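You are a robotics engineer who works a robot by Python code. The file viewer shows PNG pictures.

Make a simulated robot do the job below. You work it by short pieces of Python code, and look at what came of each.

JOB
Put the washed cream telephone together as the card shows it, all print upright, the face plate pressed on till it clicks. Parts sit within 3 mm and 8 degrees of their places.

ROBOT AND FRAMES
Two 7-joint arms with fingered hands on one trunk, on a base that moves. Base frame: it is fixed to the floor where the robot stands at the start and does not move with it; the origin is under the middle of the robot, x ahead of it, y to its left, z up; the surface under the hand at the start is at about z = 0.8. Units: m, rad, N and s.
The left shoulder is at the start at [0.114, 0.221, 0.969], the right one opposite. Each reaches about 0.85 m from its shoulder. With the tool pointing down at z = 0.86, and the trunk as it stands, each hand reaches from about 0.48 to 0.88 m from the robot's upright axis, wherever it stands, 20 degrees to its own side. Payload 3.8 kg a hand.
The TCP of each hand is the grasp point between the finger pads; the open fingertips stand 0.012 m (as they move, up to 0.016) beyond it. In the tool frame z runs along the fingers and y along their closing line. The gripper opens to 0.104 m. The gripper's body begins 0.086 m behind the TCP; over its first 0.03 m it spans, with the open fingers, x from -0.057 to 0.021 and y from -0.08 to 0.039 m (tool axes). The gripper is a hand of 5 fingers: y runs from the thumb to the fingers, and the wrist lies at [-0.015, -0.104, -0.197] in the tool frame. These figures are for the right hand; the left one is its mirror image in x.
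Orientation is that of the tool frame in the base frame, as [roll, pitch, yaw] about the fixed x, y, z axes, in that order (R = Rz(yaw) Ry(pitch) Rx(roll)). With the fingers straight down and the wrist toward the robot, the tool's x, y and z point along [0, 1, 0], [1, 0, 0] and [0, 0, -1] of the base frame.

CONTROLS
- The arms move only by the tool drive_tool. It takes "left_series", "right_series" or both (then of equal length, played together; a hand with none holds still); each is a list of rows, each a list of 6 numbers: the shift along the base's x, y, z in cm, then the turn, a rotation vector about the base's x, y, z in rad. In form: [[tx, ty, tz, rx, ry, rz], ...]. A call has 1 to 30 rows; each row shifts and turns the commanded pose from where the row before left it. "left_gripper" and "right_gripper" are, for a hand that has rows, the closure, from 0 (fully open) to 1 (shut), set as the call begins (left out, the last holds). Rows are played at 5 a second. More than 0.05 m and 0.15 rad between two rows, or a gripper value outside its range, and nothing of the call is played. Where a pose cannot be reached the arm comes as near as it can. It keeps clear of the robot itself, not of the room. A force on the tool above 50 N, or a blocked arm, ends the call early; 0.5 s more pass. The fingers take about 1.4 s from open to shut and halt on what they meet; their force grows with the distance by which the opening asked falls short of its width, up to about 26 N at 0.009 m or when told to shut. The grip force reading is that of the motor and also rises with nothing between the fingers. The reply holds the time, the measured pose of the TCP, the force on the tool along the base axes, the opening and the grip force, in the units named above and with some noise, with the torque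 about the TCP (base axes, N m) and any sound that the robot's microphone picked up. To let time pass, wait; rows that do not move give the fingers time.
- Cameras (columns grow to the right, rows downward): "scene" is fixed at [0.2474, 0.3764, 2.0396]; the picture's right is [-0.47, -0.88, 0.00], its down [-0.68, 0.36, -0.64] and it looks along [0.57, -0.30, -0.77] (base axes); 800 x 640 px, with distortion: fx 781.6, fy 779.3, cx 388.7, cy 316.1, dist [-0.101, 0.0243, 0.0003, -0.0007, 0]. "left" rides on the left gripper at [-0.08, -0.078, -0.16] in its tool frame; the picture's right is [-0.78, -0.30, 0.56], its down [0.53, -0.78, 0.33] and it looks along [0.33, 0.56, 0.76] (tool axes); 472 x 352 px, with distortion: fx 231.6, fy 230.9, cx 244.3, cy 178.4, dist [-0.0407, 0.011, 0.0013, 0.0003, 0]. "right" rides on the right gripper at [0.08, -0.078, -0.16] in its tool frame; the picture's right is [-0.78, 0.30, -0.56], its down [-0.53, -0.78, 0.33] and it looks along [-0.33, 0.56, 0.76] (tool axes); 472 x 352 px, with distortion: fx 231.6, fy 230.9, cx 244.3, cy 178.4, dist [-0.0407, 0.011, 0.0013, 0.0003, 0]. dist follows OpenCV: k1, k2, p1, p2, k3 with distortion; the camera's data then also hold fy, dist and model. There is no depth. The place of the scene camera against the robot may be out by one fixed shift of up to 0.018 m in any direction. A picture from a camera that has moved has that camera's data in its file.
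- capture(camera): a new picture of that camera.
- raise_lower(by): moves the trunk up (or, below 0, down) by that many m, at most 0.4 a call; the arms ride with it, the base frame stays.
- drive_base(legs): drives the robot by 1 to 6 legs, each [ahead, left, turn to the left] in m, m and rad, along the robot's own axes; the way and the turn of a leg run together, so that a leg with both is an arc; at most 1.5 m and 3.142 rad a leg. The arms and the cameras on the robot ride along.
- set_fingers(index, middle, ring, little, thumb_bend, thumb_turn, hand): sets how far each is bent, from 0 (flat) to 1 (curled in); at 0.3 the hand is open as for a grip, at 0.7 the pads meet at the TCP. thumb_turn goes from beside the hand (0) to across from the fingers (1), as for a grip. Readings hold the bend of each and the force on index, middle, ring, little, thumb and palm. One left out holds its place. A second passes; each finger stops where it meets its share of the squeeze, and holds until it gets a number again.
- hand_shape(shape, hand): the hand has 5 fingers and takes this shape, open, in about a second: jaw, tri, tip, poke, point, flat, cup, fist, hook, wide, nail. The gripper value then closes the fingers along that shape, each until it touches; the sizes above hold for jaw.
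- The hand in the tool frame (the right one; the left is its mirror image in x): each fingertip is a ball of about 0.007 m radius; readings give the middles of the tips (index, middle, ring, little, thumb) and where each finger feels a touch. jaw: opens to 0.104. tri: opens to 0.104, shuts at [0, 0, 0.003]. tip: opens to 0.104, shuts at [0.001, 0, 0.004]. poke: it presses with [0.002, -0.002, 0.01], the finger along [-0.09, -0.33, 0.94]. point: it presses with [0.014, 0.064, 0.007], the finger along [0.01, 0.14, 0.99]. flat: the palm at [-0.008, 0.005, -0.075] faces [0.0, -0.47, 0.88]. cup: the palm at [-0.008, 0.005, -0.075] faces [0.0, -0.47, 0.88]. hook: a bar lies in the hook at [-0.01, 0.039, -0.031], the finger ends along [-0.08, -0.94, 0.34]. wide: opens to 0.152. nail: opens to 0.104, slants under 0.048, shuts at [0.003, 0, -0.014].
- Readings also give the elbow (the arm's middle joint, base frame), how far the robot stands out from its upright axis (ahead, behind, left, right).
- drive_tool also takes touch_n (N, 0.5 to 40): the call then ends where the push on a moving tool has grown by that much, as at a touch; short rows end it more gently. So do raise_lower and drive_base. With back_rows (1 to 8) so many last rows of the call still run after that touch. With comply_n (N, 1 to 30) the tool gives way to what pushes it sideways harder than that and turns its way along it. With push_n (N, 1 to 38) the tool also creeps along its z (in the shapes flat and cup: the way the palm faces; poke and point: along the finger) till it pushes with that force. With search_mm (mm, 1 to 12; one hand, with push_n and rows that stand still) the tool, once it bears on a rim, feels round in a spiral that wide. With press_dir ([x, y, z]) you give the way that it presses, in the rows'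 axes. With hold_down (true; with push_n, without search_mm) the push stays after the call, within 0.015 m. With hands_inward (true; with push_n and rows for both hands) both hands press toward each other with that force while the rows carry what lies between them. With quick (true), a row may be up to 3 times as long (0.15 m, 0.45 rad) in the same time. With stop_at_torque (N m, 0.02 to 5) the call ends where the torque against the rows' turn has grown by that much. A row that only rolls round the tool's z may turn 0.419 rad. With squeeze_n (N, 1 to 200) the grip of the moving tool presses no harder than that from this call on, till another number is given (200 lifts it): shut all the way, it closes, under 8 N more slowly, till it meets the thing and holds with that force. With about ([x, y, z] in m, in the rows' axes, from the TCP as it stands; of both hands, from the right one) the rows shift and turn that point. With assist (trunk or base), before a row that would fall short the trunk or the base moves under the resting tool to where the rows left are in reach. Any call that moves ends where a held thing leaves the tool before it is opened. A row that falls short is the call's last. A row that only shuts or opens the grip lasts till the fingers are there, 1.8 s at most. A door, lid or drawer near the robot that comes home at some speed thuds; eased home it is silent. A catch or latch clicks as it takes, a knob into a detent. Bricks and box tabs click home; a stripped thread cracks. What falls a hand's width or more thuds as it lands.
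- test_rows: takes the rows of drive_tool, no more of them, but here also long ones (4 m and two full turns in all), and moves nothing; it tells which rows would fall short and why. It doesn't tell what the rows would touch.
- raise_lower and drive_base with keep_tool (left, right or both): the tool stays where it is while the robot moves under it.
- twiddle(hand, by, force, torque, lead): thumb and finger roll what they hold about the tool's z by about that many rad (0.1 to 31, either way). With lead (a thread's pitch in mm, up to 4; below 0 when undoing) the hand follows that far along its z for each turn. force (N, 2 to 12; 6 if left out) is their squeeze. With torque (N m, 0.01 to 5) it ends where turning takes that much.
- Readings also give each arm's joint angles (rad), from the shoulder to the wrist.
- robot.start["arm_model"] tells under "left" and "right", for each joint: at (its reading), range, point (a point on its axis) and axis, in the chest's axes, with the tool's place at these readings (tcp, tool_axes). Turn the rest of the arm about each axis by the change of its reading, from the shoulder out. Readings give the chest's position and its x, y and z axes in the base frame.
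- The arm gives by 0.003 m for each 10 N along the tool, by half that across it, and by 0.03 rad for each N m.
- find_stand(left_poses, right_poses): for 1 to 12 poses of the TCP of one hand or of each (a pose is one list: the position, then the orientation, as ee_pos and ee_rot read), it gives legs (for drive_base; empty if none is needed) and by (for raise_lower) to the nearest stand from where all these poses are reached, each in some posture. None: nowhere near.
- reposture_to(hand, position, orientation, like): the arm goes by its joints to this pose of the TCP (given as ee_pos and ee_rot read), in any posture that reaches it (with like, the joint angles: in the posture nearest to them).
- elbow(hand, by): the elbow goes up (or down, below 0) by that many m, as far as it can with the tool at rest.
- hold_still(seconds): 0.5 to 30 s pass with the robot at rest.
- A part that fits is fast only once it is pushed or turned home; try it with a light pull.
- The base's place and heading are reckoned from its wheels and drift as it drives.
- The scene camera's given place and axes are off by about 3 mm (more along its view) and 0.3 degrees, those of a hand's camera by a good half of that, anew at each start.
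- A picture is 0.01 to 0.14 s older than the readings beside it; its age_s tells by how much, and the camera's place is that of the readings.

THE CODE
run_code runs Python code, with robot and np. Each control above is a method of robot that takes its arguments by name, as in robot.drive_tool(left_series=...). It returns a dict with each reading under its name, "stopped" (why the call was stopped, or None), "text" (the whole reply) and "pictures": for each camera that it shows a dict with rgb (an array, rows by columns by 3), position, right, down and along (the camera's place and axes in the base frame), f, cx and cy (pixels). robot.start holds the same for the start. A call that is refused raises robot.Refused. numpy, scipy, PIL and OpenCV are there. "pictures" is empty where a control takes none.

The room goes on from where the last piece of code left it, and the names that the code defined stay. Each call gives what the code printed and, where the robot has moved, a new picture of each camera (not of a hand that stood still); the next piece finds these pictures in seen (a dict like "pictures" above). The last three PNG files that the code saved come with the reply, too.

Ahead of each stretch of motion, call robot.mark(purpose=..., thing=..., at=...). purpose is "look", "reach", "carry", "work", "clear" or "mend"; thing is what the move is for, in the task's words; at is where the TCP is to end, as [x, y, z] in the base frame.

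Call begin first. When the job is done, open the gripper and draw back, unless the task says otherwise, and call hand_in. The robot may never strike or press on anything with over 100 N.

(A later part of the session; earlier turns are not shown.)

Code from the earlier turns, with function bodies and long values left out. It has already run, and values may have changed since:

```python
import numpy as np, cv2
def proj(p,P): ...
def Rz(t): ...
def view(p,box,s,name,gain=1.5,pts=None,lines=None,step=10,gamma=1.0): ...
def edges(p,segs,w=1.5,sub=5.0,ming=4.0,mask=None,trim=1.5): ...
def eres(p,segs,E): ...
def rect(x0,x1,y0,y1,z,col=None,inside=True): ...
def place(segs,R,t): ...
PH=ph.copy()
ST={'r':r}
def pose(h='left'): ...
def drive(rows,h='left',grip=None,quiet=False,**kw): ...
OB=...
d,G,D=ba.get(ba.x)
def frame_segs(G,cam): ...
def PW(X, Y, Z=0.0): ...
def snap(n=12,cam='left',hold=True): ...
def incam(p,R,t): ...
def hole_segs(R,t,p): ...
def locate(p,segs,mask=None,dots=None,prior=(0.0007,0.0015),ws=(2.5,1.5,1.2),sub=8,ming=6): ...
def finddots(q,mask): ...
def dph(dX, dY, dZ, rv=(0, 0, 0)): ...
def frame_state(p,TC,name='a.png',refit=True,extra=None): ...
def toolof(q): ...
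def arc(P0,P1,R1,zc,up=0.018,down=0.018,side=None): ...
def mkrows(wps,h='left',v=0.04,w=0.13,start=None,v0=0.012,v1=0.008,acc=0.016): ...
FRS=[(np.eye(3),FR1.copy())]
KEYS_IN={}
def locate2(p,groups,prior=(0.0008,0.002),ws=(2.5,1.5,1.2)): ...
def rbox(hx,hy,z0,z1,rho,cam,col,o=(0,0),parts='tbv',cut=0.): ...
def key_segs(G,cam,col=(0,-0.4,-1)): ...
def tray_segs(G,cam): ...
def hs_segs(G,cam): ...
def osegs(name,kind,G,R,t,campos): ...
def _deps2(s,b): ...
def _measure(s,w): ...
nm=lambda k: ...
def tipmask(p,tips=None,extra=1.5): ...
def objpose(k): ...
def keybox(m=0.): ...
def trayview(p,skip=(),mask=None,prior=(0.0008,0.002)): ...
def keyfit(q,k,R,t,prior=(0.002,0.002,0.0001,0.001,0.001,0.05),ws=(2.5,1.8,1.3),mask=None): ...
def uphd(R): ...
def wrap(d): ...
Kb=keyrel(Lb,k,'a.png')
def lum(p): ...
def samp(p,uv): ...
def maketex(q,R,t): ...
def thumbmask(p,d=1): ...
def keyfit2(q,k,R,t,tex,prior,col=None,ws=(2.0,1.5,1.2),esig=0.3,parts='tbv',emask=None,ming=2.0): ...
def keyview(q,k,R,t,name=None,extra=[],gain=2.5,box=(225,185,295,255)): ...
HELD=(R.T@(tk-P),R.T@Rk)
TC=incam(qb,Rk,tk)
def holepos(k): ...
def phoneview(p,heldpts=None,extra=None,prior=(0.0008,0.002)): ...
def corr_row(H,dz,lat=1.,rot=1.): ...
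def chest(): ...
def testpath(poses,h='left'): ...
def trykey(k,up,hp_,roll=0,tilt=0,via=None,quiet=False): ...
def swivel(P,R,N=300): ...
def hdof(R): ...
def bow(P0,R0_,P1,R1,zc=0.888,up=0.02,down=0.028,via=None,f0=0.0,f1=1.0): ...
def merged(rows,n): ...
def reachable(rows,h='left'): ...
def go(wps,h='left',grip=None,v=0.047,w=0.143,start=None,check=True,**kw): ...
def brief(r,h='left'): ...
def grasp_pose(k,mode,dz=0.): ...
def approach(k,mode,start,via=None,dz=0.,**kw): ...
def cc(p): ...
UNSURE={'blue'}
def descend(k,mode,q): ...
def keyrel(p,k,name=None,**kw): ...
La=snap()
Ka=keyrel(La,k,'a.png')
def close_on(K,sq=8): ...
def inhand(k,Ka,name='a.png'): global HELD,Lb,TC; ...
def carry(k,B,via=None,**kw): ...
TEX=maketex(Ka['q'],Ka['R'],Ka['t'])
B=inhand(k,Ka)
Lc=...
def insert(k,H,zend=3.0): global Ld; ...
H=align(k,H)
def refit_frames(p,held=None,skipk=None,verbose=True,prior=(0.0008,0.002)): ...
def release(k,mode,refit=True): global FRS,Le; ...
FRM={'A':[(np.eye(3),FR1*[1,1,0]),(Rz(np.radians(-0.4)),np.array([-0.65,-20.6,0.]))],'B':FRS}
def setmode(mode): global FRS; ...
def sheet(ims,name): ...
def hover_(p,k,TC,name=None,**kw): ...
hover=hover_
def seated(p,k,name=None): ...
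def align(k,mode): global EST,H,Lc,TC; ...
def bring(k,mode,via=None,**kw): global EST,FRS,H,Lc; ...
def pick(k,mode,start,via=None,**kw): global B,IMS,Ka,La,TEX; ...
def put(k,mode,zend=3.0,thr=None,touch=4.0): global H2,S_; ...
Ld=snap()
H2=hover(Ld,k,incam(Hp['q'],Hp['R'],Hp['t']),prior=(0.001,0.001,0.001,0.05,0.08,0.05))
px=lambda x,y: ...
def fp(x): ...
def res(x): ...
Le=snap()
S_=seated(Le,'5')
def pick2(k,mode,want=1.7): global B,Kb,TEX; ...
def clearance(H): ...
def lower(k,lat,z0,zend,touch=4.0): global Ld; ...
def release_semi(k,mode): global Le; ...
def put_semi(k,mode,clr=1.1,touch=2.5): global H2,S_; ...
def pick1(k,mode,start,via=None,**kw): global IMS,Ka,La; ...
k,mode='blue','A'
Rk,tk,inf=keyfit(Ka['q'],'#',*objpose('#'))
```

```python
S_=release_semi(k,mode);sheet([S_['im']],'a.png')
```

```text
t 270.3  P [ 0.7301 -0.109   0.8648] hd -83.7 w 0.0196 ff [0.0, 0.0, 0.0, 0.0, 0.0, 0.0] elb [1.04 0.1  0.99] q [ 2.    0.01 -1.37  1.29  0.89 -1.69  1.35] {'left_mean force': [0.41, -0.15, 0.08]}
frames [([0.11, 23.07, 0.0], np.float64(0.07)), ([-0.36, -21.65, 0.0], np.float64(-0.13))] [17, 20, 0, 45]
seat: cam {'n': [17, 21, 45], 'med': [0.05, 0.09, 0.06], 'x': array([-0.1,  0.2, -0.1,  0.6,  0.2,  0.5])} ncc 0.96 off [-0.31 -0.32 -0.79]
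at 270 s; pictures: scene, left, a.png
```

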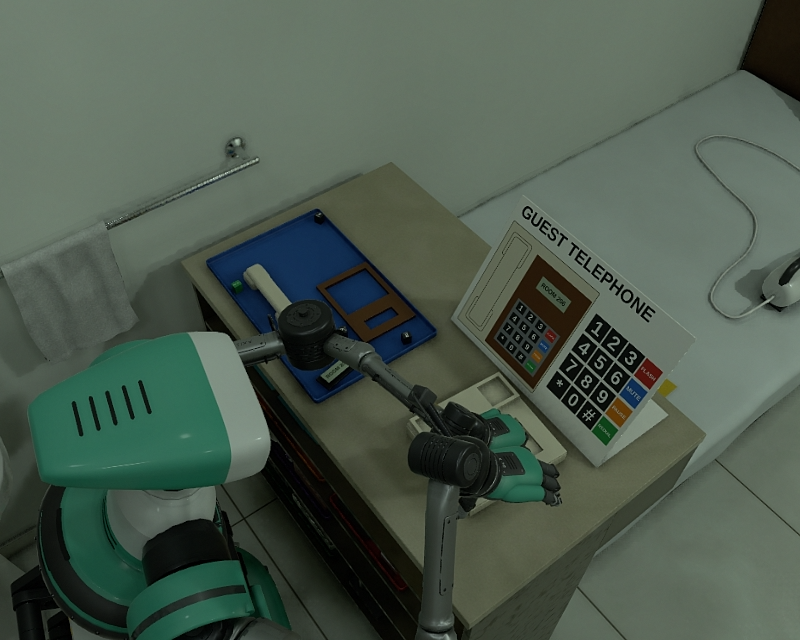

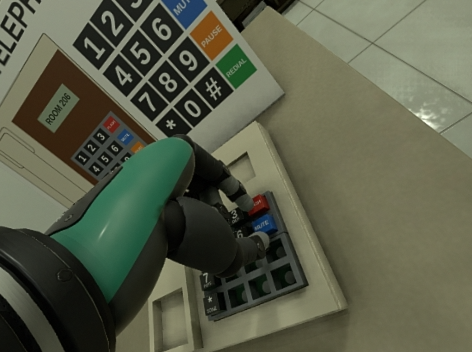

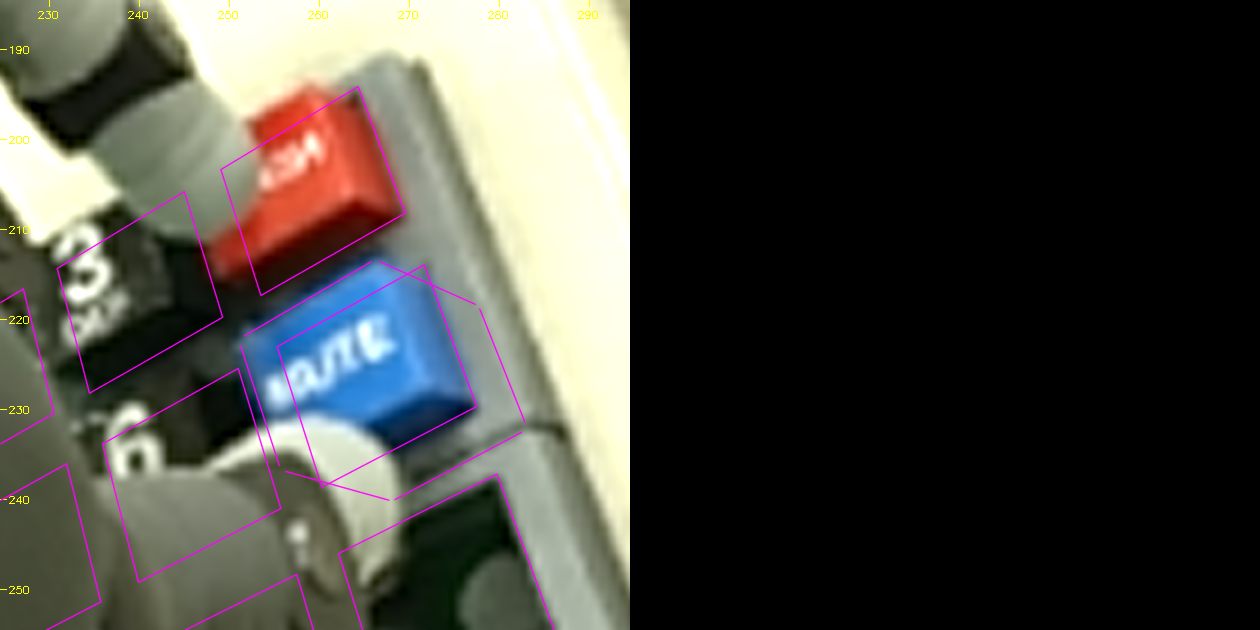

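```python
OB['#'][1:]=[1.4734,-0.1033,-60.0]
def pick2(k,mode,want=1.7,band=(0.8,0.6)):
    global TEX,B,Kb
    TEX=maketex(Ka['q'],Ka['R'],Ka['t']);OB[k][1:]=[Ka['t'][0],Ka['t'][1],uphd(Ka['R'])]
    Pg,Rg=grasp_pose(k,mode);zoff=Ka['P'][2]-La['tool'][0][2];Pg[2]=G['zf']+G['kh']+(want)/1000
    go([(Pg+[0,0,0.009],Rg),(Pg,Rg)],start=(Ka['P'],Ka['Rt']),v=0.012,check=False,quiet=True)
    z1=ST['r']['left_ee_pos'][2]+0.5*zoff
    p=snap(n=6,hold=False);qb=trayview(p,skip=[k],prior=(0.0005,0.0013))
    Rk,tk,inf=keyfit2(qb,k,Ka['R'],Ka['t'],TEX,(0.002,0.002,0.002,0.003,0.003,0.003));P,R=toolof(qb)
    t1=(z1-G['zf']-G['kh'])*1000;t2=(R.T@(tk+Rk[:,2]*G['kh']-P))[2]*1000;t3=(P[2]-G['zf']-G['kh'])*1000;top=0.25*t1+0.25*t2+0.5*t3-0.3
    print('top before closing: reading %.2f key fit %.2f cam %.2f'%(t1,t2,t3),inf['ncc'])
    if top>want+band[1] or top<want-band[0]: drive([[0,0,float(np.clip(0.85*(want-top),-2.5,2))/10,0,0,0]],quiet=True)
    drive([[0]*6]*2,grip=1.0,squeeze_n=8,quiet=True)
    B=inhand(k,Ka,None);IMS.append(B['im']);B['top']=(HELD[0]+HELD[1][:,2]*G['kh'])[2]*1000
    if not B['ok'] or B['top']>2.6: sheet(IMS,'a.png');raise RuntimeError('grip doubtful')
def chk(k):
    if np.hypot(*(Ka['t'][:2]-OB[k][1:3]))>0.003 or abs(Ka['dy'])>10 or Ka['inf']['n']<12: raise RuntimeError('check before descending')
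k,mode='#','A'
pick1(k,mode,toolof(S_['q']));chk(k)
pick2(k,mode,want=1.2,band=(1.8,1.0))
bring(k,mode)
put(k,mode,zend=3.0)
```

```text
t 274.8  P [ 1.4701 -0.1028  0.8444] hd -60.0 w 0.0218 ff [0.0, 0.0, 0.1, 0.1, 0.0, 0.0] elb [1.37 0.32 0.97] q [ 1.67  1.53 -1.09  1.38  1.21 -1.14  0.49] 
# cam {'n': [0, 0, 4], 'med': [None, None, 0.17], 'x': array([-0.4, -0. , -0. , -0. ,  0.5, -0.3])} tool [ 1.471  -0.1035  0.8454] key [ 1.4729 -0.1033] -59.0 n 15 0.14 | grip point in tool [ 1.76 -0.35 21.05] dyaw 0.9
top before closing: reading 2.74 key fit 5.13 cam 2.69 0.978
t 279.4  P [ 1.4733 -0.1018  0.8262] hd -58.8 w 0.0102 ff [7.0, 0.0, 0.1, 0.0, 7.1, 0.0] elb [1.38 0.33 0.98] q [ 1.63  1.55 -1.11  1.4   1.2  -1.09  0.53] {'left_mean force': [0.22, 0.07, 1.23], 'left_touch': [[-0.0007, 0.007, 0.0044], None, None, None, [-0.0005, -0.009, 0.0031]]}
held {'n': 10, 'med': 0.05, 'ncc': np.float64(0.965), 'd': array([-0.37, -3.06, -0.07]), 'rot': array([-0.5,  0.6, -0.3])} bottom in tool [-1.08 -3.02 22.13] top [-1.3  -1.68  0.29]
t 284.0  P [ 0.7537 -0.0663  0.8624] hd -85.3 w 0.0102 ff [6.8, 0.0, 0.0, 0.0, 7.0, 0.0] elb [1.08 0.09 0.98] q [ 1.96  0.16 -1.35  1.61  0.86 -1.76  1.47] {'left_touch': [[-0.0009, 0.0072, 0.004], None, None, None, [0.0, -0.0077, 0.003]]}
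frames [([0.11, 23.07, 0.0], np.float64(0.07)), ([-0.35, -21.62, 0.0], np.float64(-0.15))] [16, 24, 0, 27]
hover: cam [16, 24, 27] [0.06, 0.05, 0.05] ncc 0.98 moved [ 0.34  0.14 -0.04] [-0.  -0.   0.1] | off hole [-1.08  2.66 13.58] tilt [ 0.2 -0.2  0.1] (as held [-1.43  2.53 13.62] )
hover: cam [16, 22, 24] [0.06, 0.11, 0.04] ncc 0.982 moved [ 0.37  0.08 -0.06] [-0.1 -0.   0. ] | off hole [ 1.17  0.27 13.18] tilt [ 0.1 -0.3 -0. ] (as held [ 0.79  0.21 13.23] )
None
t 288.3  P [ 0.7513 -0.0611  0.8519] hd -85.3 w 0.0107 ff [7.6, 0.1, 0.1, 0.1, 7.4, 0.0] elb [1.08 0.09 0.98] q [ 1.94  0.16 -1.36  1.63  0.85 -1.76  1.49] {'left_mean force': [-0.15, -0.06, -0.06], 'left_touch': [[-0.0011, 0.0069, 0.0051], None, None, None, [0.0001, -0.0072, 0.0026]]}
hover: cam [15, 16, 21] [0.42, 0.81, 0.09] ncc 0.982 moved [-0.12 -0.11 -0.08] [-0.6 -1.2 -0.6] | off hole [ 0.44 -0.59  4.3 ] tilt [-0.5 -1.4 -0.5] (as held [ 0.17 -0.29  4.37] )
frames [([0.11, 23.07, 0.0], np.float64(0.07)), ([0.08, -22.01, 0.0], np.float64(-0.96))] [15, 20, 0, 24]
seat: cam {'n': [15, 16, 24], 'med': [0.39, 0.8, 0.13], 'x': array([-1.1, -0.6,  0.5,  2. ,  1. ,  3.3])} ncc 0.98 off [0.09 0.08 0.01]
at 290 s; pictures: scene, left, a.png
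```

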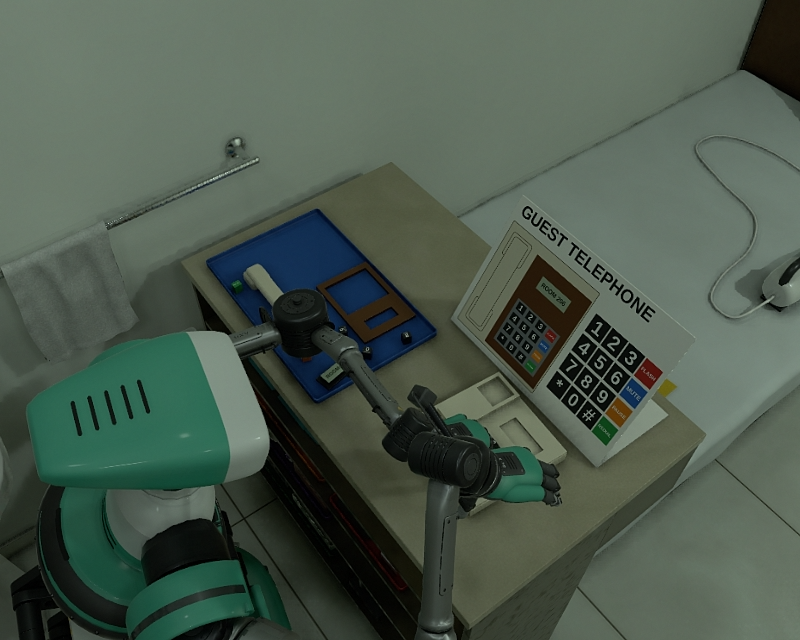

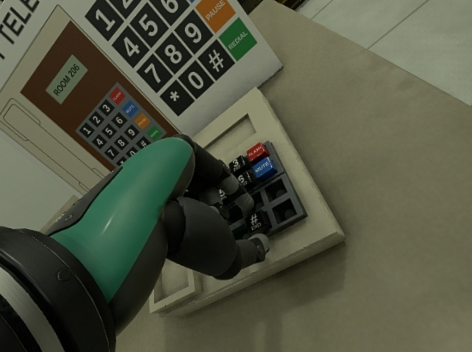

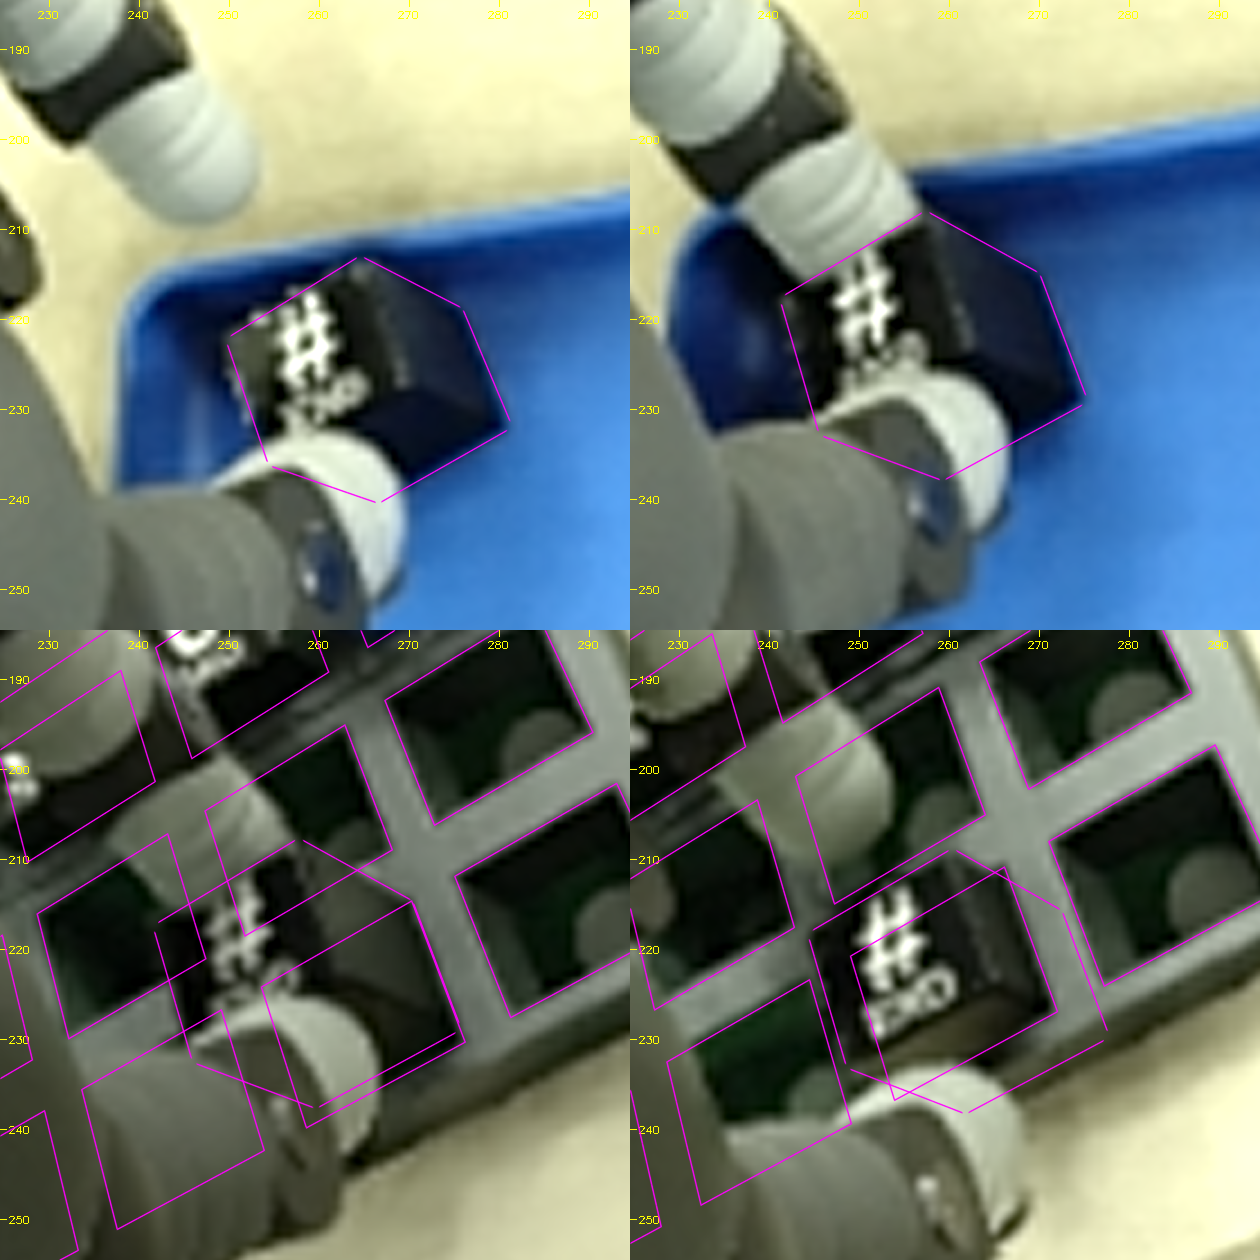

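```python
FRM['A']=refit_frames(Le,skipk='#');FRM['B']=[(R_.copy(),t_.copy()) for R_,t_ in FRM['A']]
k,mode='9','B'
pick1(k,mode,toolof(S_['q']));chk(k)
pick2(k,mode,want=1.3,band=(1.6,1.0))
bring(k,mode)
put(k,mode,zend=4.0)
```

```text
frames [([0.11, 23.07, 0.0], np.float64(0.07)), ([0.08, -22.01, 0.0], np.float64(-0.96))] [15, 20, 0, 24]
t 293.7  P [ 1.1442 -0.0106  0.846 ] hd -10.0 w 0.0292 ff [0.1, 0.1, 0.1, 0.0, 0.0, 0.0] elb [1.3  0.21 1.07] q [ 2.57  0.99 -2.08  2.06  1.41 -1.97  2.37] 
9 cam {'n': [123, 44, 28], 'med': [0.16, 0.17, 0.07], 'x': array([-0.3, -0.7,  0.8, -0.8,  0.1, -0.8])} tool [ 1.1461 -0.0106  0.8466] key [ 1.1462 -0.0097] 79.6 n 18 0.08 | grip point in tool [ 0.94 -1.1  22.19] dyaw -0.4
top before closing: reading 0.08 key fit 1.15 cam 0.91 0.983
t 297.2  P [ 1.145  -0.0082  0.8265] hd -10.0 w 0.0171 ff [6.3, 0.0, 0.1, 0.1, 6.3, 0.0] elb [1.3  0.21 1.06] q [ 2.54  0.99 -2.09  2.07  1.39 -1.96  2.4 ] {'left_mean force': [0.32, -0.3, -0.05], 'left_touch': [[0.0002, 0.011, 0.0031], None, None, None, [-0.0003, -0.0071, 0.0032]]}
held {'n': 17, 'med': 0.12, 'ncc': np.float64(0.971), 'd': array([-0.18, -0.04,  0.01]), 'rot': array([0. , 0.2, 0. ])} bottom in tool [-1.25 -0.4  22.94] top [-1.15  0.84  1.09]
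t 302.8  P [ 0.7527 -0.085   0.8621] hd -175.2 w 0.0171 ff [6.2, 0.0, 0.1, 0.1, 6.1, 0.0] elb [1.14 0.1  1.01] q [ 2.1   0.35 -1.55  1.31  2.01 -1.05 -0.52] {'left_touch': [[-0.0003, 0.0104, 0.0032], None, None, None, [0.0006, -0.0071, 0.0028]]}
frames [([0.11, 23.07, 0.0], np.float64(0.07)), ([0.04, -21.92, 0.0], np.float64(-0.9))] [25, 25, 0, 33]
hover: cam [25, 26, 33] [0.06, 0.17, 0.1] ncc 0.962 moved [-0.06 -0.16 -0.04] [ 0.  0. -0.] | off hole [ 1.   -0.11 14.09] tilt [ 0.  -0.1  1. ] (as held [ 1.08  0.04 14.13] )
hover: cam [27, 25, 32] [0.05, 0.2, 0.08] ncc 0.966 moved [-0.07 -0.17 -0.04] [-0.   0.1  0. ] | off hole [-0.3  -0.17 14.58] tilt [-0.1 -0.1  0. ] (as held [-0.19  0.01 14.62] )
None
t 307.3  P [ 0.7531 -0.0855  0.854 ] hd -176.1 w 0.017 ff [6.2, 0.0, 0.1, 0.0, 6.4, 0.1] elb [1.13 0.1  1.01] q [ 2.08  0.35 -1.54  1.3   2.   -1.04 -0.54] {'left_mean force': [0.21, -0.14, 0.0], 'left_touch': [[0.0003, 0.0114, 0.0035], None, None, None, [0.0004, -0.0076, 0.0033]]}
hover: cam [23, 19, 31] [0.08, 0.29, 0.18] ncc 0.965 moved [-0.05 -0.01 -0.04] [0.  0.4 0.1] | off hole [0.59 0.46 3.83] tilt [-0.1  0.3  0. ] (as held [0.76 0.46 3.86] )
frames [([0.11, 23.07, 0.0], np.float64(0.07)), ([0.35, -22.62, 0.0], np.float64(-0.12))] [28, 25, 0, 30]
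seat: cam {'n': [23, 13, 30], 'med': [0.05, 0.27, 0.18], 'x': array([ 0.2,  0.6,  0.7, -0.9, -1.8, -2.5])} ncc 0.967 off [ 0.11 -0.16 -0.31]
at 309 s; pictures: scene, left, a.png
```

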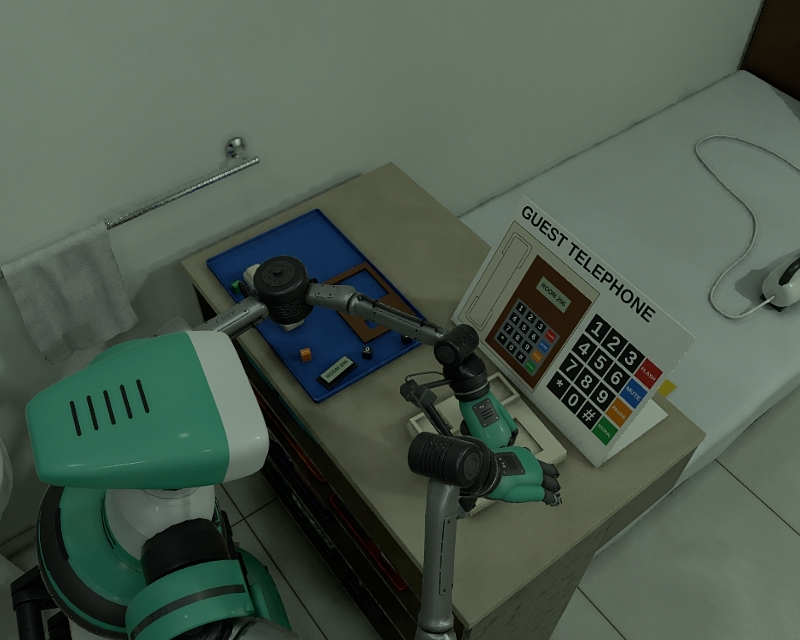

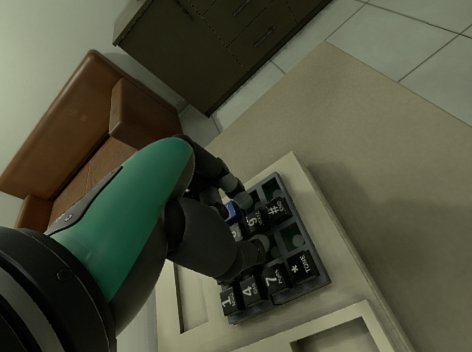

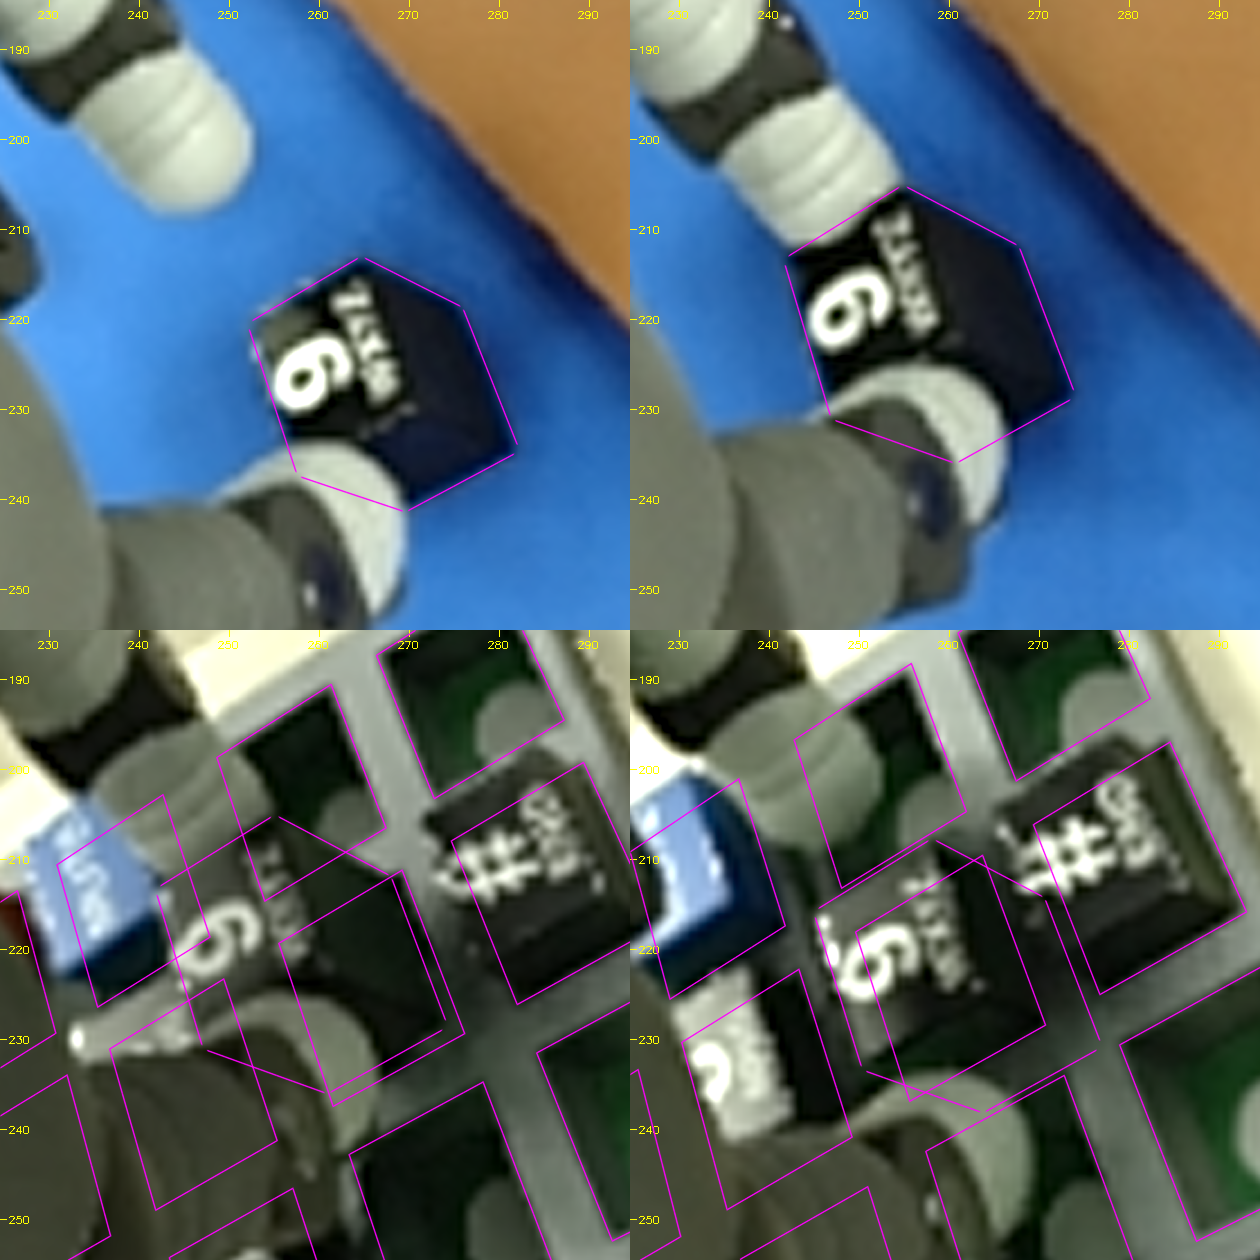

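```python
FRM['B']=refit_frames(Le,skipk='9');FRM['A']=[(R_.copy(),t_.copy()) for R_,t_ in FRM['B']]
def put_semi(k,mode,clr=1.1,touch=2.5):
    global H2,S_
    b=0.5*np.mean(EST,0)+0.5*H['e'] if len(EST)>1 else H['e']*[0.7,0.7,1]
    zc=H['e'][2]-clearance(H);zend=float(np.clip(zc+clr,9.5,10.9));print('zend',round(zend,2),'contact at',round(zc,2))
    lower(k,-b[:2]*(0.8 if len(EST)>1 else 1),b[2],zend,touch);Hp=H
    for it in range(3):
        H2=hover(Ld,k,incam(Hp['q'],Hp['R'],Hp['t']),prior=(0.001,0.001,0.001,0.05,0.08,0.05));c=clearance(H2);print('index clear by',round(c,2));F=np.array(ST['r']['left_mean force'])
        if np.abs(H2['rv']).max()<4.5 and (H2['e'][2]<10.9 or (H2['e'][2]<11.45 and F[2]<0.7 and np.abs(H2['e'][:2]).max()<0.9)): break
        if it==2 or np.abs(H2['rv']).max()>4: IMS.append(H2['im']);sheet(IMS,'a.png');raise RuntimeError('not in')
        Hp=H2
        if F[2]<0.8: d=H2['e'][2]-zend;drive([dph(-0.5*H2['e'][0],-0.5*H2['e'][1],-d/2),dph(0,0,-d/2)],touch_n=touch,quiet=True);globals()['Ld']=snap();brief(ST['r'])
        else: drive([dph(-0.7*H2['e'][0],-0.7*H2['e'][1],0.9)],quiet=True);lower(k,(0,0),H2['e'][2]+0.5,zend,touch)
    if c<0.4:
        if H2['e'][2]+0.8-c>11.5: IMS.append(H2['im']);sheet(IMS,'a.png');raise RuntimeError('no room for the index')
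        drive([dph(0,0,0.8-c)],quiet=True)
    S_=release_semi(k,mode);IMS.append(S_['im']);sheet(IMS,'a.png')
k,mode='8','A'
pick1(k,mode,toolof(S_['q']));chk(k)
pick2(k,mode,want=1.7,band=(0.7,0.8))
bring(k,mode);L8=Lc;H8=H;TC8=TC
put_semi(k,mode)
```

```text
frames [([0.11, 23.07, 0.0], np.float64(0.07)), ([0.35, -22.62, 0.0], np.float64(-0.12))] [28, 25, 0, 30]
t 312.2  P [ 1.08   -0.1154  0.8442] hd -187.8 w 0.0229 ff [0.0, 0.1, 0.0, 0.0, 0.0, 0.0] elb [1.28 0.17 0.98] q [ 2.    0.9  -1.46  1.19  2.22 -1.55 -1.29] 
8 cam {'n': [114, 12, 3], 'med': [0.2, 0.52, 0.45], 'x': array([ 0.2,  0.4,  0.2, -0.5, -0.6,  0. ])} tool [ 1.0792 -0.1153  0.8447] key [ 1.0778 -0.1145] 171.4 n 17 0.42 | grip point in tool [-0.42  0.42 20.38] dyaw -0.8
top before closing: reading 0.88 key fit 4.93 cam 1.79 0.979
t 315.4  P [ 1.0789 -0.1144  0.8268] hd -188.7 w 0.0142 ff [6.4, 0.0, 0.0, 0.0, 6.4, 0.0] elb [1.28 0.17 0.98] q [ 1.97  0.92 -1.45  1.22  2.22 -1.52 -1.32] {'left_mean force': [0.2, -0.11, -0.11], 'left_touch': [[-0.001, 0.0094, 0.0023], None, None, None, [0.0002, -0.0065, 0.0024]]}
held {'n': 11, 'med': 0.1, 'ncc': np.float64(0.98), 'd': array([-0.04, -0.28, -0.01]), 'rot': array([ 1. ,  1. , -0.9])} bottom in tool [ 1.13 -0.76 23.1 ] top [0.89 0.08 1.23]
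t 319.3  P [ 0.7746 -0.0817  0.8669] hd -85.7 w 0.0142 ff [6.3, 0.0, 0.1, 0.0, 6.4, 0.1] elb [1.1  0.11 1.08] q [ 2.35  0.22 -1.77  1.6   1.29 -1.42  1.57] {'left_touch': [[-0.0004, 0.0087, 0.0024], None, None, None, [-0.0002, -0.0066, 0.0033]]}
frames [([0.11, 23.07, 0.0], np.float64(0.07)), ([0.57, -22.69, 0.0], np.float64(-0.21))] [25, 28, 0, 35]
hover: cam [25, 27, 35] [0.05, 0.13, 0.05] ncc 0.982 moved [ 0.18 -0.28 -0.1 ] [-0.  -0.3 -0. ] | off hole [ 0.32  0.89 17.79] tilt [-0.4 -0.4 -0.7] (as held [ 0.05  1.19 17.89] )
hover: cam [25, 27, 37] [0.07, 0.07, 0.05] ncc 0.982 moved [ 0.17 -0.28 -0.1 ] [-0.1 -0.2 -0. ] | off hole [-0.14  0.44 14.14] tilt [-0.4 -0.3 -0.7] (as held [-0.38  0.74 14.24] )
zend 10.68 contact at 9.58
None
t 323.1  P [ 0.7746 -0.0802  0.8584] hd -85.7 w 0.0143 ff [7.7, 0.0, 0.0, 0.0, 6.6, 0.0] elb [1.1  0.11 1.08] q [ 2.34  0.23 -1.78  1.61  1.27 -1.41  1.58] {'left_mean force': [-0.41, -0.12, 0.69], 'left_touch': [[-0.0015, 0.0092, 0.0041], None, None, None, [-0.0008, -0.0062, 0.0029]]}
hover: cam [26, 20, 32] [0.27, 0.73, 0.1] ncc 0.984 moved [ 0.08 -0.04 -0.12] [-0.2 -2.   0.2] | off hole [ 0.62 -0.47 10.22] tilt [-0.4 -2.4 -0.6] (as held [-0.13 -0.37 10.33] )
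index clear by 0.86
t 325.3  P [ 0.7747 -0.0824  0.8638] hd -85.6 w 0.0234 ff [0.2, 0.1, 0.1, 0.0, 0.0, 0.0] elb [1.1  0.11 1.08] q [ 2.35  0.22 -1.77  1.6   1.28 -1.42  1.57] {'left_mean force': [0.23, -0.28, -0.09]}
frames [([0.11, 23.07, 0.0], np.float64(0.07)), ([0.55, -21.64, 0.0], np.float64(-0.46))] [25, 28, 0, 33]
seat: cam {'n': [25, 18, 31], 'med': [0.25, 0.36, 0.08], 'x': array([ 0.3,  1.6, -1.3, -0.9,  0.3,  0.6])} ncc 0.983 off [ 0.02 -0.01 -0.57]
at 325 s; pictures: scene, left, a.png
```

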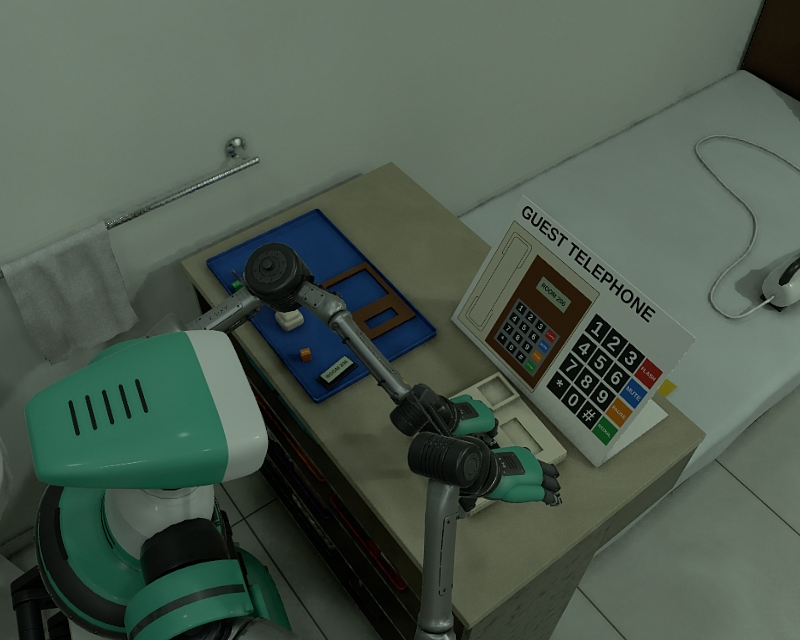

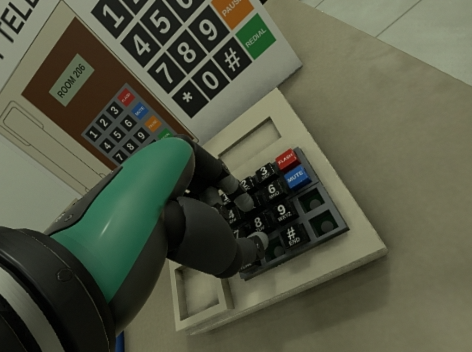

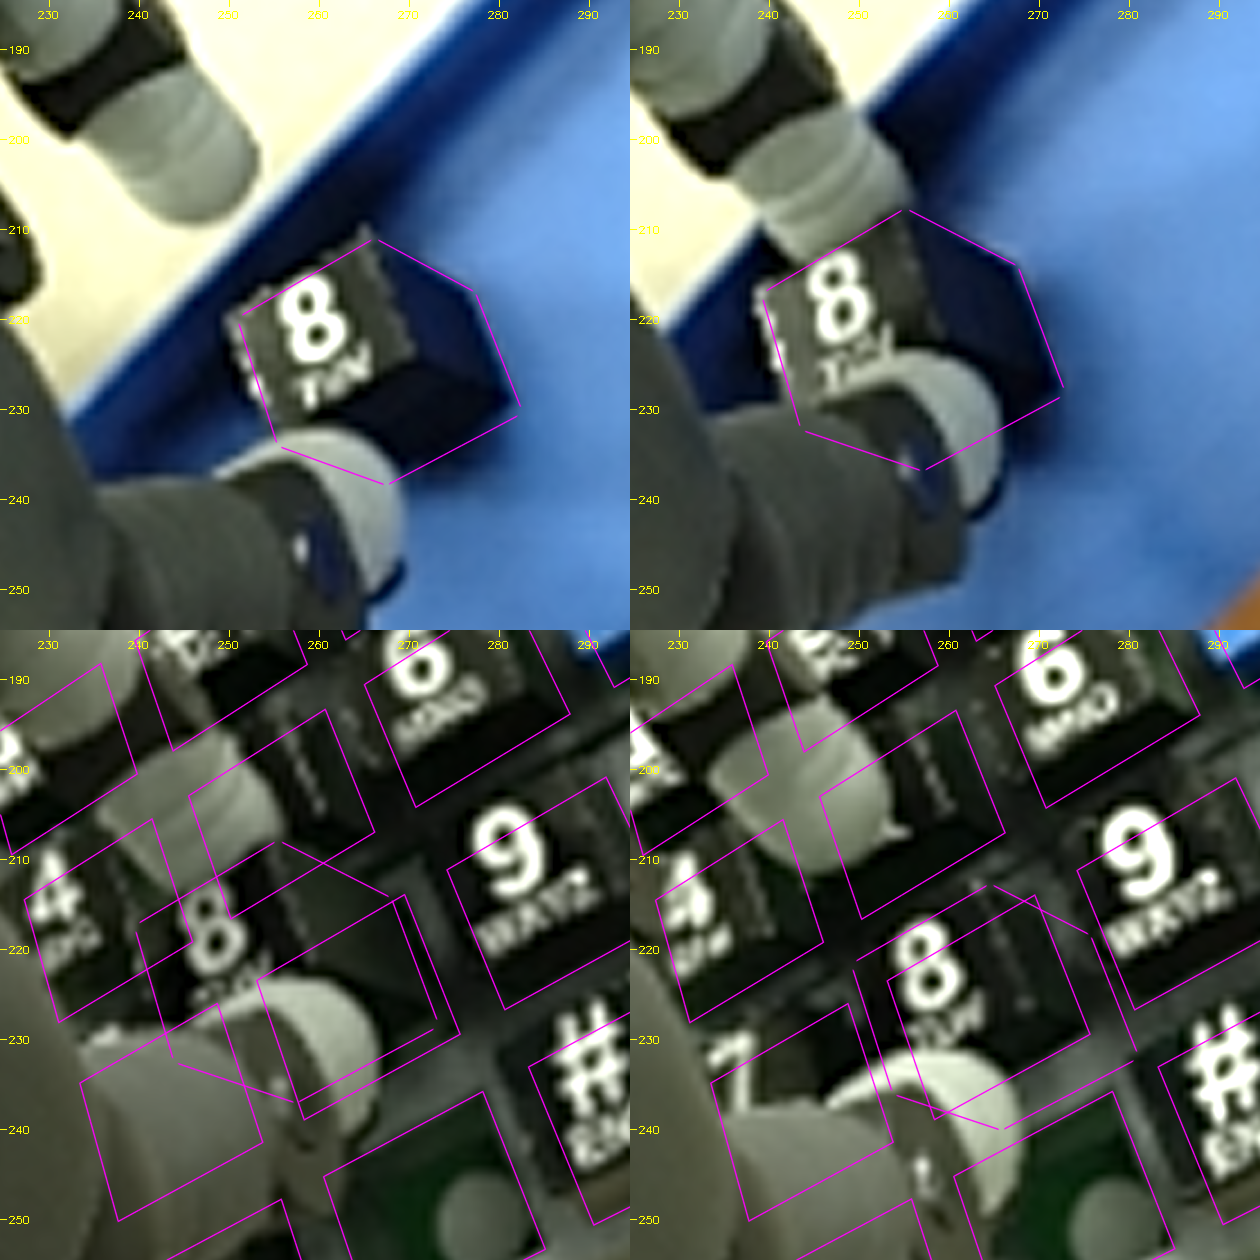

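```python
FRM['A']=refit_frames(Le,skipk='8');setmode('A')
q=phoneview(Le);Rp=Rz(PH[3])
sg=[]
for Rf,tf in FRS: sg+=place(frame_segs(G,np.array([0,0,1.]))[:4],Rp@Rf,PW(*tf))
_=view(q,(230,135,360,290),7,'a.png',gain=2.5,lines=[proj(q,np.array([e[0],e[1]])) for e in sg])
```

```text
frames [([0.11, 23.07, 0.0], np.float64(0.07)), ([0.55, -21.64, 0.0], np.float64(-0.46))] [25, 28, 0, 33]
at 325 s; pictures: a.png
```

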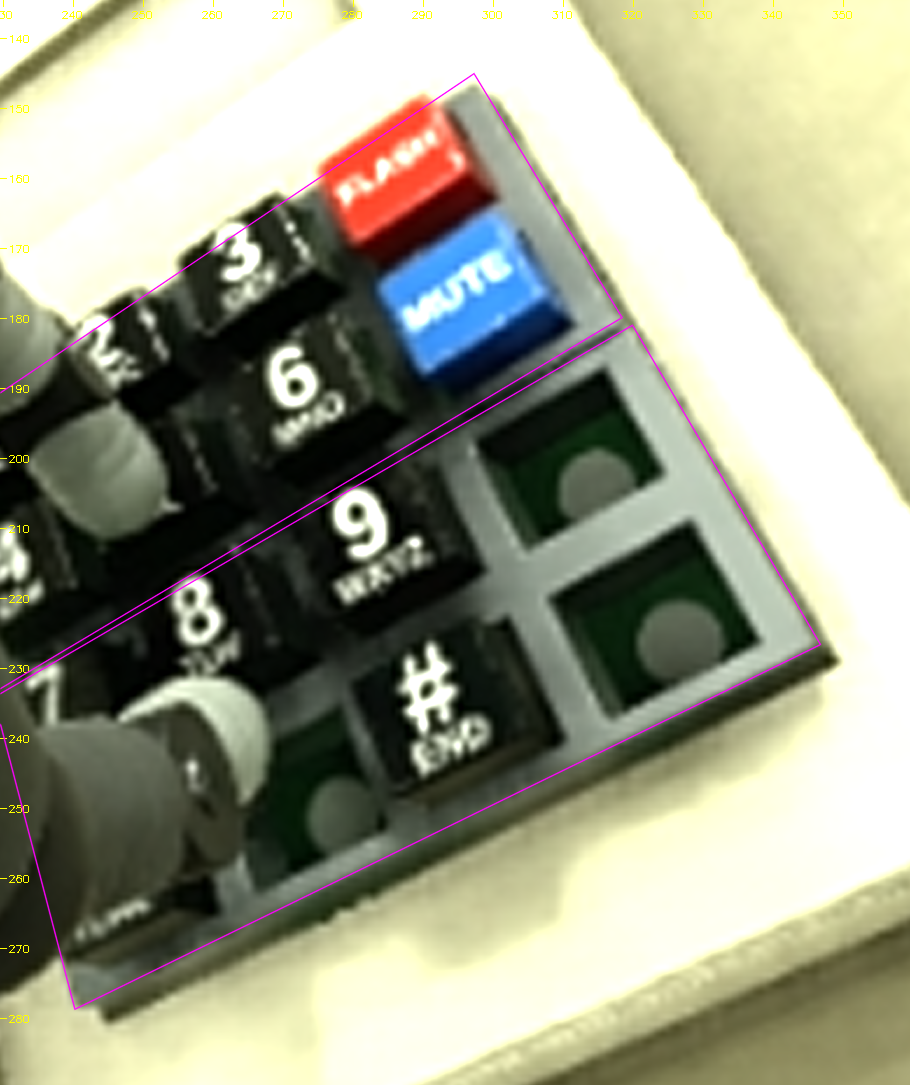

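```python
def floc(cam):
    s=frame_segs(G,np.array([0,0,1.]));o=rect(-G['fa'],G['fa'],-G['fb'],G['fb'],G['fh'],(1,1,1))
    return s[4:36]+([o[0]] if cam[1]<-0.06 else [])+([o[1]] if cam[0]>0.10 else [])
q=phoneview(Le);Rf,tf=FRS[1];sgo=place(floc(np.array([0.2,-0.2,0.2]))[32:],Rp@Rf,PW(*tf));E=edges(q,sgo,w=1.5,sub=5,ming=2.5,mask=q['m1'])
for i in (0,1): print(i,eres(q,sgo,[e for e in E if e[0]==i]).round(2) if any(e[0]==i for e in E) else None)
setmode('A');FRS=refit_frames(L8,keybox(0.0005)@TC8[0].T+TC8[1]);q=phoneview(L8,keybox(0.0005)@TC8[0].T+TC8[1]);Rf,tf=FRS[1];sgo=place(floc(np.array([0.2,-0.2,0.2]))[32:],Rp@Rf,PW(*tf));E=edges(q,sgo,w=1.5,sub=5,ming=2.5,mask=q['m1'])
for i in (0,1): print(i,eres(q,sgo,[e for e in E if e[0]==i]).round(2) if any(e[0]==i for e in E) else None)
setmode('A')
```

```text
0 [-0.27 -0.2  -0.22 -0.14  0.51 -0.37 -0.3  -0.18 -0.14 -0.12 -0.12 -0.13]
1 [-0.41 -0.49 -0.47 -0.55 -0.59 -0.67 -0.52 -0.73 -0.62]
frames [([0.11, 23.07, 0.0], np.float64(0.07)), ([0.56, -22.65, 0.0], np.float64(-0.26))] [25, 29, 0, 35]
0 [ 1.16  1.37  1.21  1.18  1.11  0.05 -0.3  -0.19 -0.17 -0.2   0.74  0.84  0.84  0.97  0.11 -0.14 -0.24 -0.15 -0.06 -0.15 -0.18 -0.25]
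1 [-0.53 -0.49 -0.47 -0.51 -0.39 -0.52 -0.59 -0.44 -0.81 -0.58]
at 325 s; pictures: none, as the robot has not moved
```

```python
k,mode='0','A'
pick1(k,mode,toolof(S_['q']));chk(k)
if Ka['inf']['med']>0.3: raise RuntimeError('poor fit')
pick2(k,mode,want=1.7,band=(0.7,0.8))
bring(k,mode)
put_semi(k,mode)
```

```text
t 328.1  P [ 1.0775 -0.0291  0.8428] hd -41.2 w 0.0259 ff [0.0, 0.0, 0.0, 0.0, 0.0, 0.0] elb [1.3  0.2  1.06] q [ 2.5   0.96 -1.96  2.16  1.24 -1.78  2.01] 
0 cam {'n': [56, 10, 15], 'med': [0.14, 0.07, 0.31], 'x': array([-0.5,  0.1, -0.1,  0.3,  0.4,  0.2])} tool [ 1.0788 -0.0295  0.8438] key [ 1.0781 -0.0295] -41.1 n 20 0.06 | grip point in tool [-0.59 -1.45 19.45] dyaw 0.1
top before closing: reading 2.12 key fit 3.09 cam 2.21 0.985
t 331.6  P [ 1.0761 -0.029   0.8281] hd -40.9 w 0.0133 ff [6.4, 0.0, 0.0, 0.1, 6.3, 0.0] elb [1.29 0.2  1.06] q [ 2.46  0.95 -1.98  2.17  1.22 -1.78  2.05] {'left_mean force': [0.31, 0.09, 0.02], 'left_touch': [[-0.0007, 0.0075, 0.0037], None, None, None, [0.0005, -0.0072, 0.0029]]}
held {'n': 14, 'med': 0.06, 'ncc': np.float64(0.974), 'd': array([ 0.28, -1.02, -0.08]), 'rot': array([ 1. , -0.1, -0.7])} bottom in tool [-0.57 -0.64 24.18] top [-0.44  0.26  2.32]
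t 334.4  P [ 0.7752 -0.0611  0.8659] hd -85.0 w 0.0133 ff [6.2, 0.0, 0.1, 0.1, 6.2, 0.0] elb [1.1  0.11 1.09] q [ 2.36  0.22 -1.76  1.67  1.28 -1.46  1.63] {'left_touch': [[-0.0007, 0.008, 0.0032], None, None, None, [-0.0003, -0.0075, 0.0032]]}
frames [([0.11, 23.07, 0.0], np.float64(0.07)), ([0.57, -21.51, 0.0], np.float64(-0.54))] [20, 21, 0, 20]
hover: cam [19, 19, 20] [0.11, 0.12, 0.03] ncc 0.956 moved [-0.    0.04 -0.01] [-0.1 -0.1 -0.2] | off hole [ 0.39  0.49 15.5 ] tilt [-0.4 -0.5 -0.1] (as held [ 0.36  0.49 15.51] )
zend 9.6 contact at 8.5
None
t 337.2  P [ 0.7739 -0.0593  0.8594] hd -84.9 w 0.0133 ff [6.1, 0.1, 0.0, 0.1, 6.3, 0.1] elb [1.1  0.11 1.09] q [ 2.35  0.22 -1.77  1.67  1.27 -1.46  1.64] {'left_mean force': [0.01, 0.27, -0.39], 'left_touch': [[-0.001, 0.01, 0.0032], None, None, None, [-0.0005, -0.0056, 0.0026]]}
hover: cam [21, 20, 22] [0.08, 0.19, 0.03] ncc 0.963 moved [-0.03 -0.01 -0.04] [-1.2 -1.1 -1.3] | off hole [ 0.86 -0.78  9.66] tilt [-1.6 -1.6 -1.4] (as held [ 0.55 -0.37  9.69] )
index clear by 1.19
t 339.4  P [ 0.7753 -0.0583  0.8654] hd -84.9 w 0.023 ff [0.1, 0.0, 0.0, 0.0, 0.0, 0.0] elb [1.1  0.12 1.09] q [ 2.36  0.23 -1.76  1.67  1.28 -1.46  1.63] {'left_mean force': [-0.24, -0.12, -0.25]}
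frames [([0.11, 23.07, 0.0], np.float64(0.07)), ([0.56, -21.67, 0.0], np.float64(-0.48))] [17, 22, 0, 20]
seat: cam {'n': [17, 20, 20], 'med': [0.07, 0.16, 0.03], 'x': array([-0.2, -0.3, -0.3, -0.4,  0.4,  0.9])} ncc 0.992 off [ 0.02 -0.01 -1.05]
at 339 s; pictures: scene, left, a.png
```

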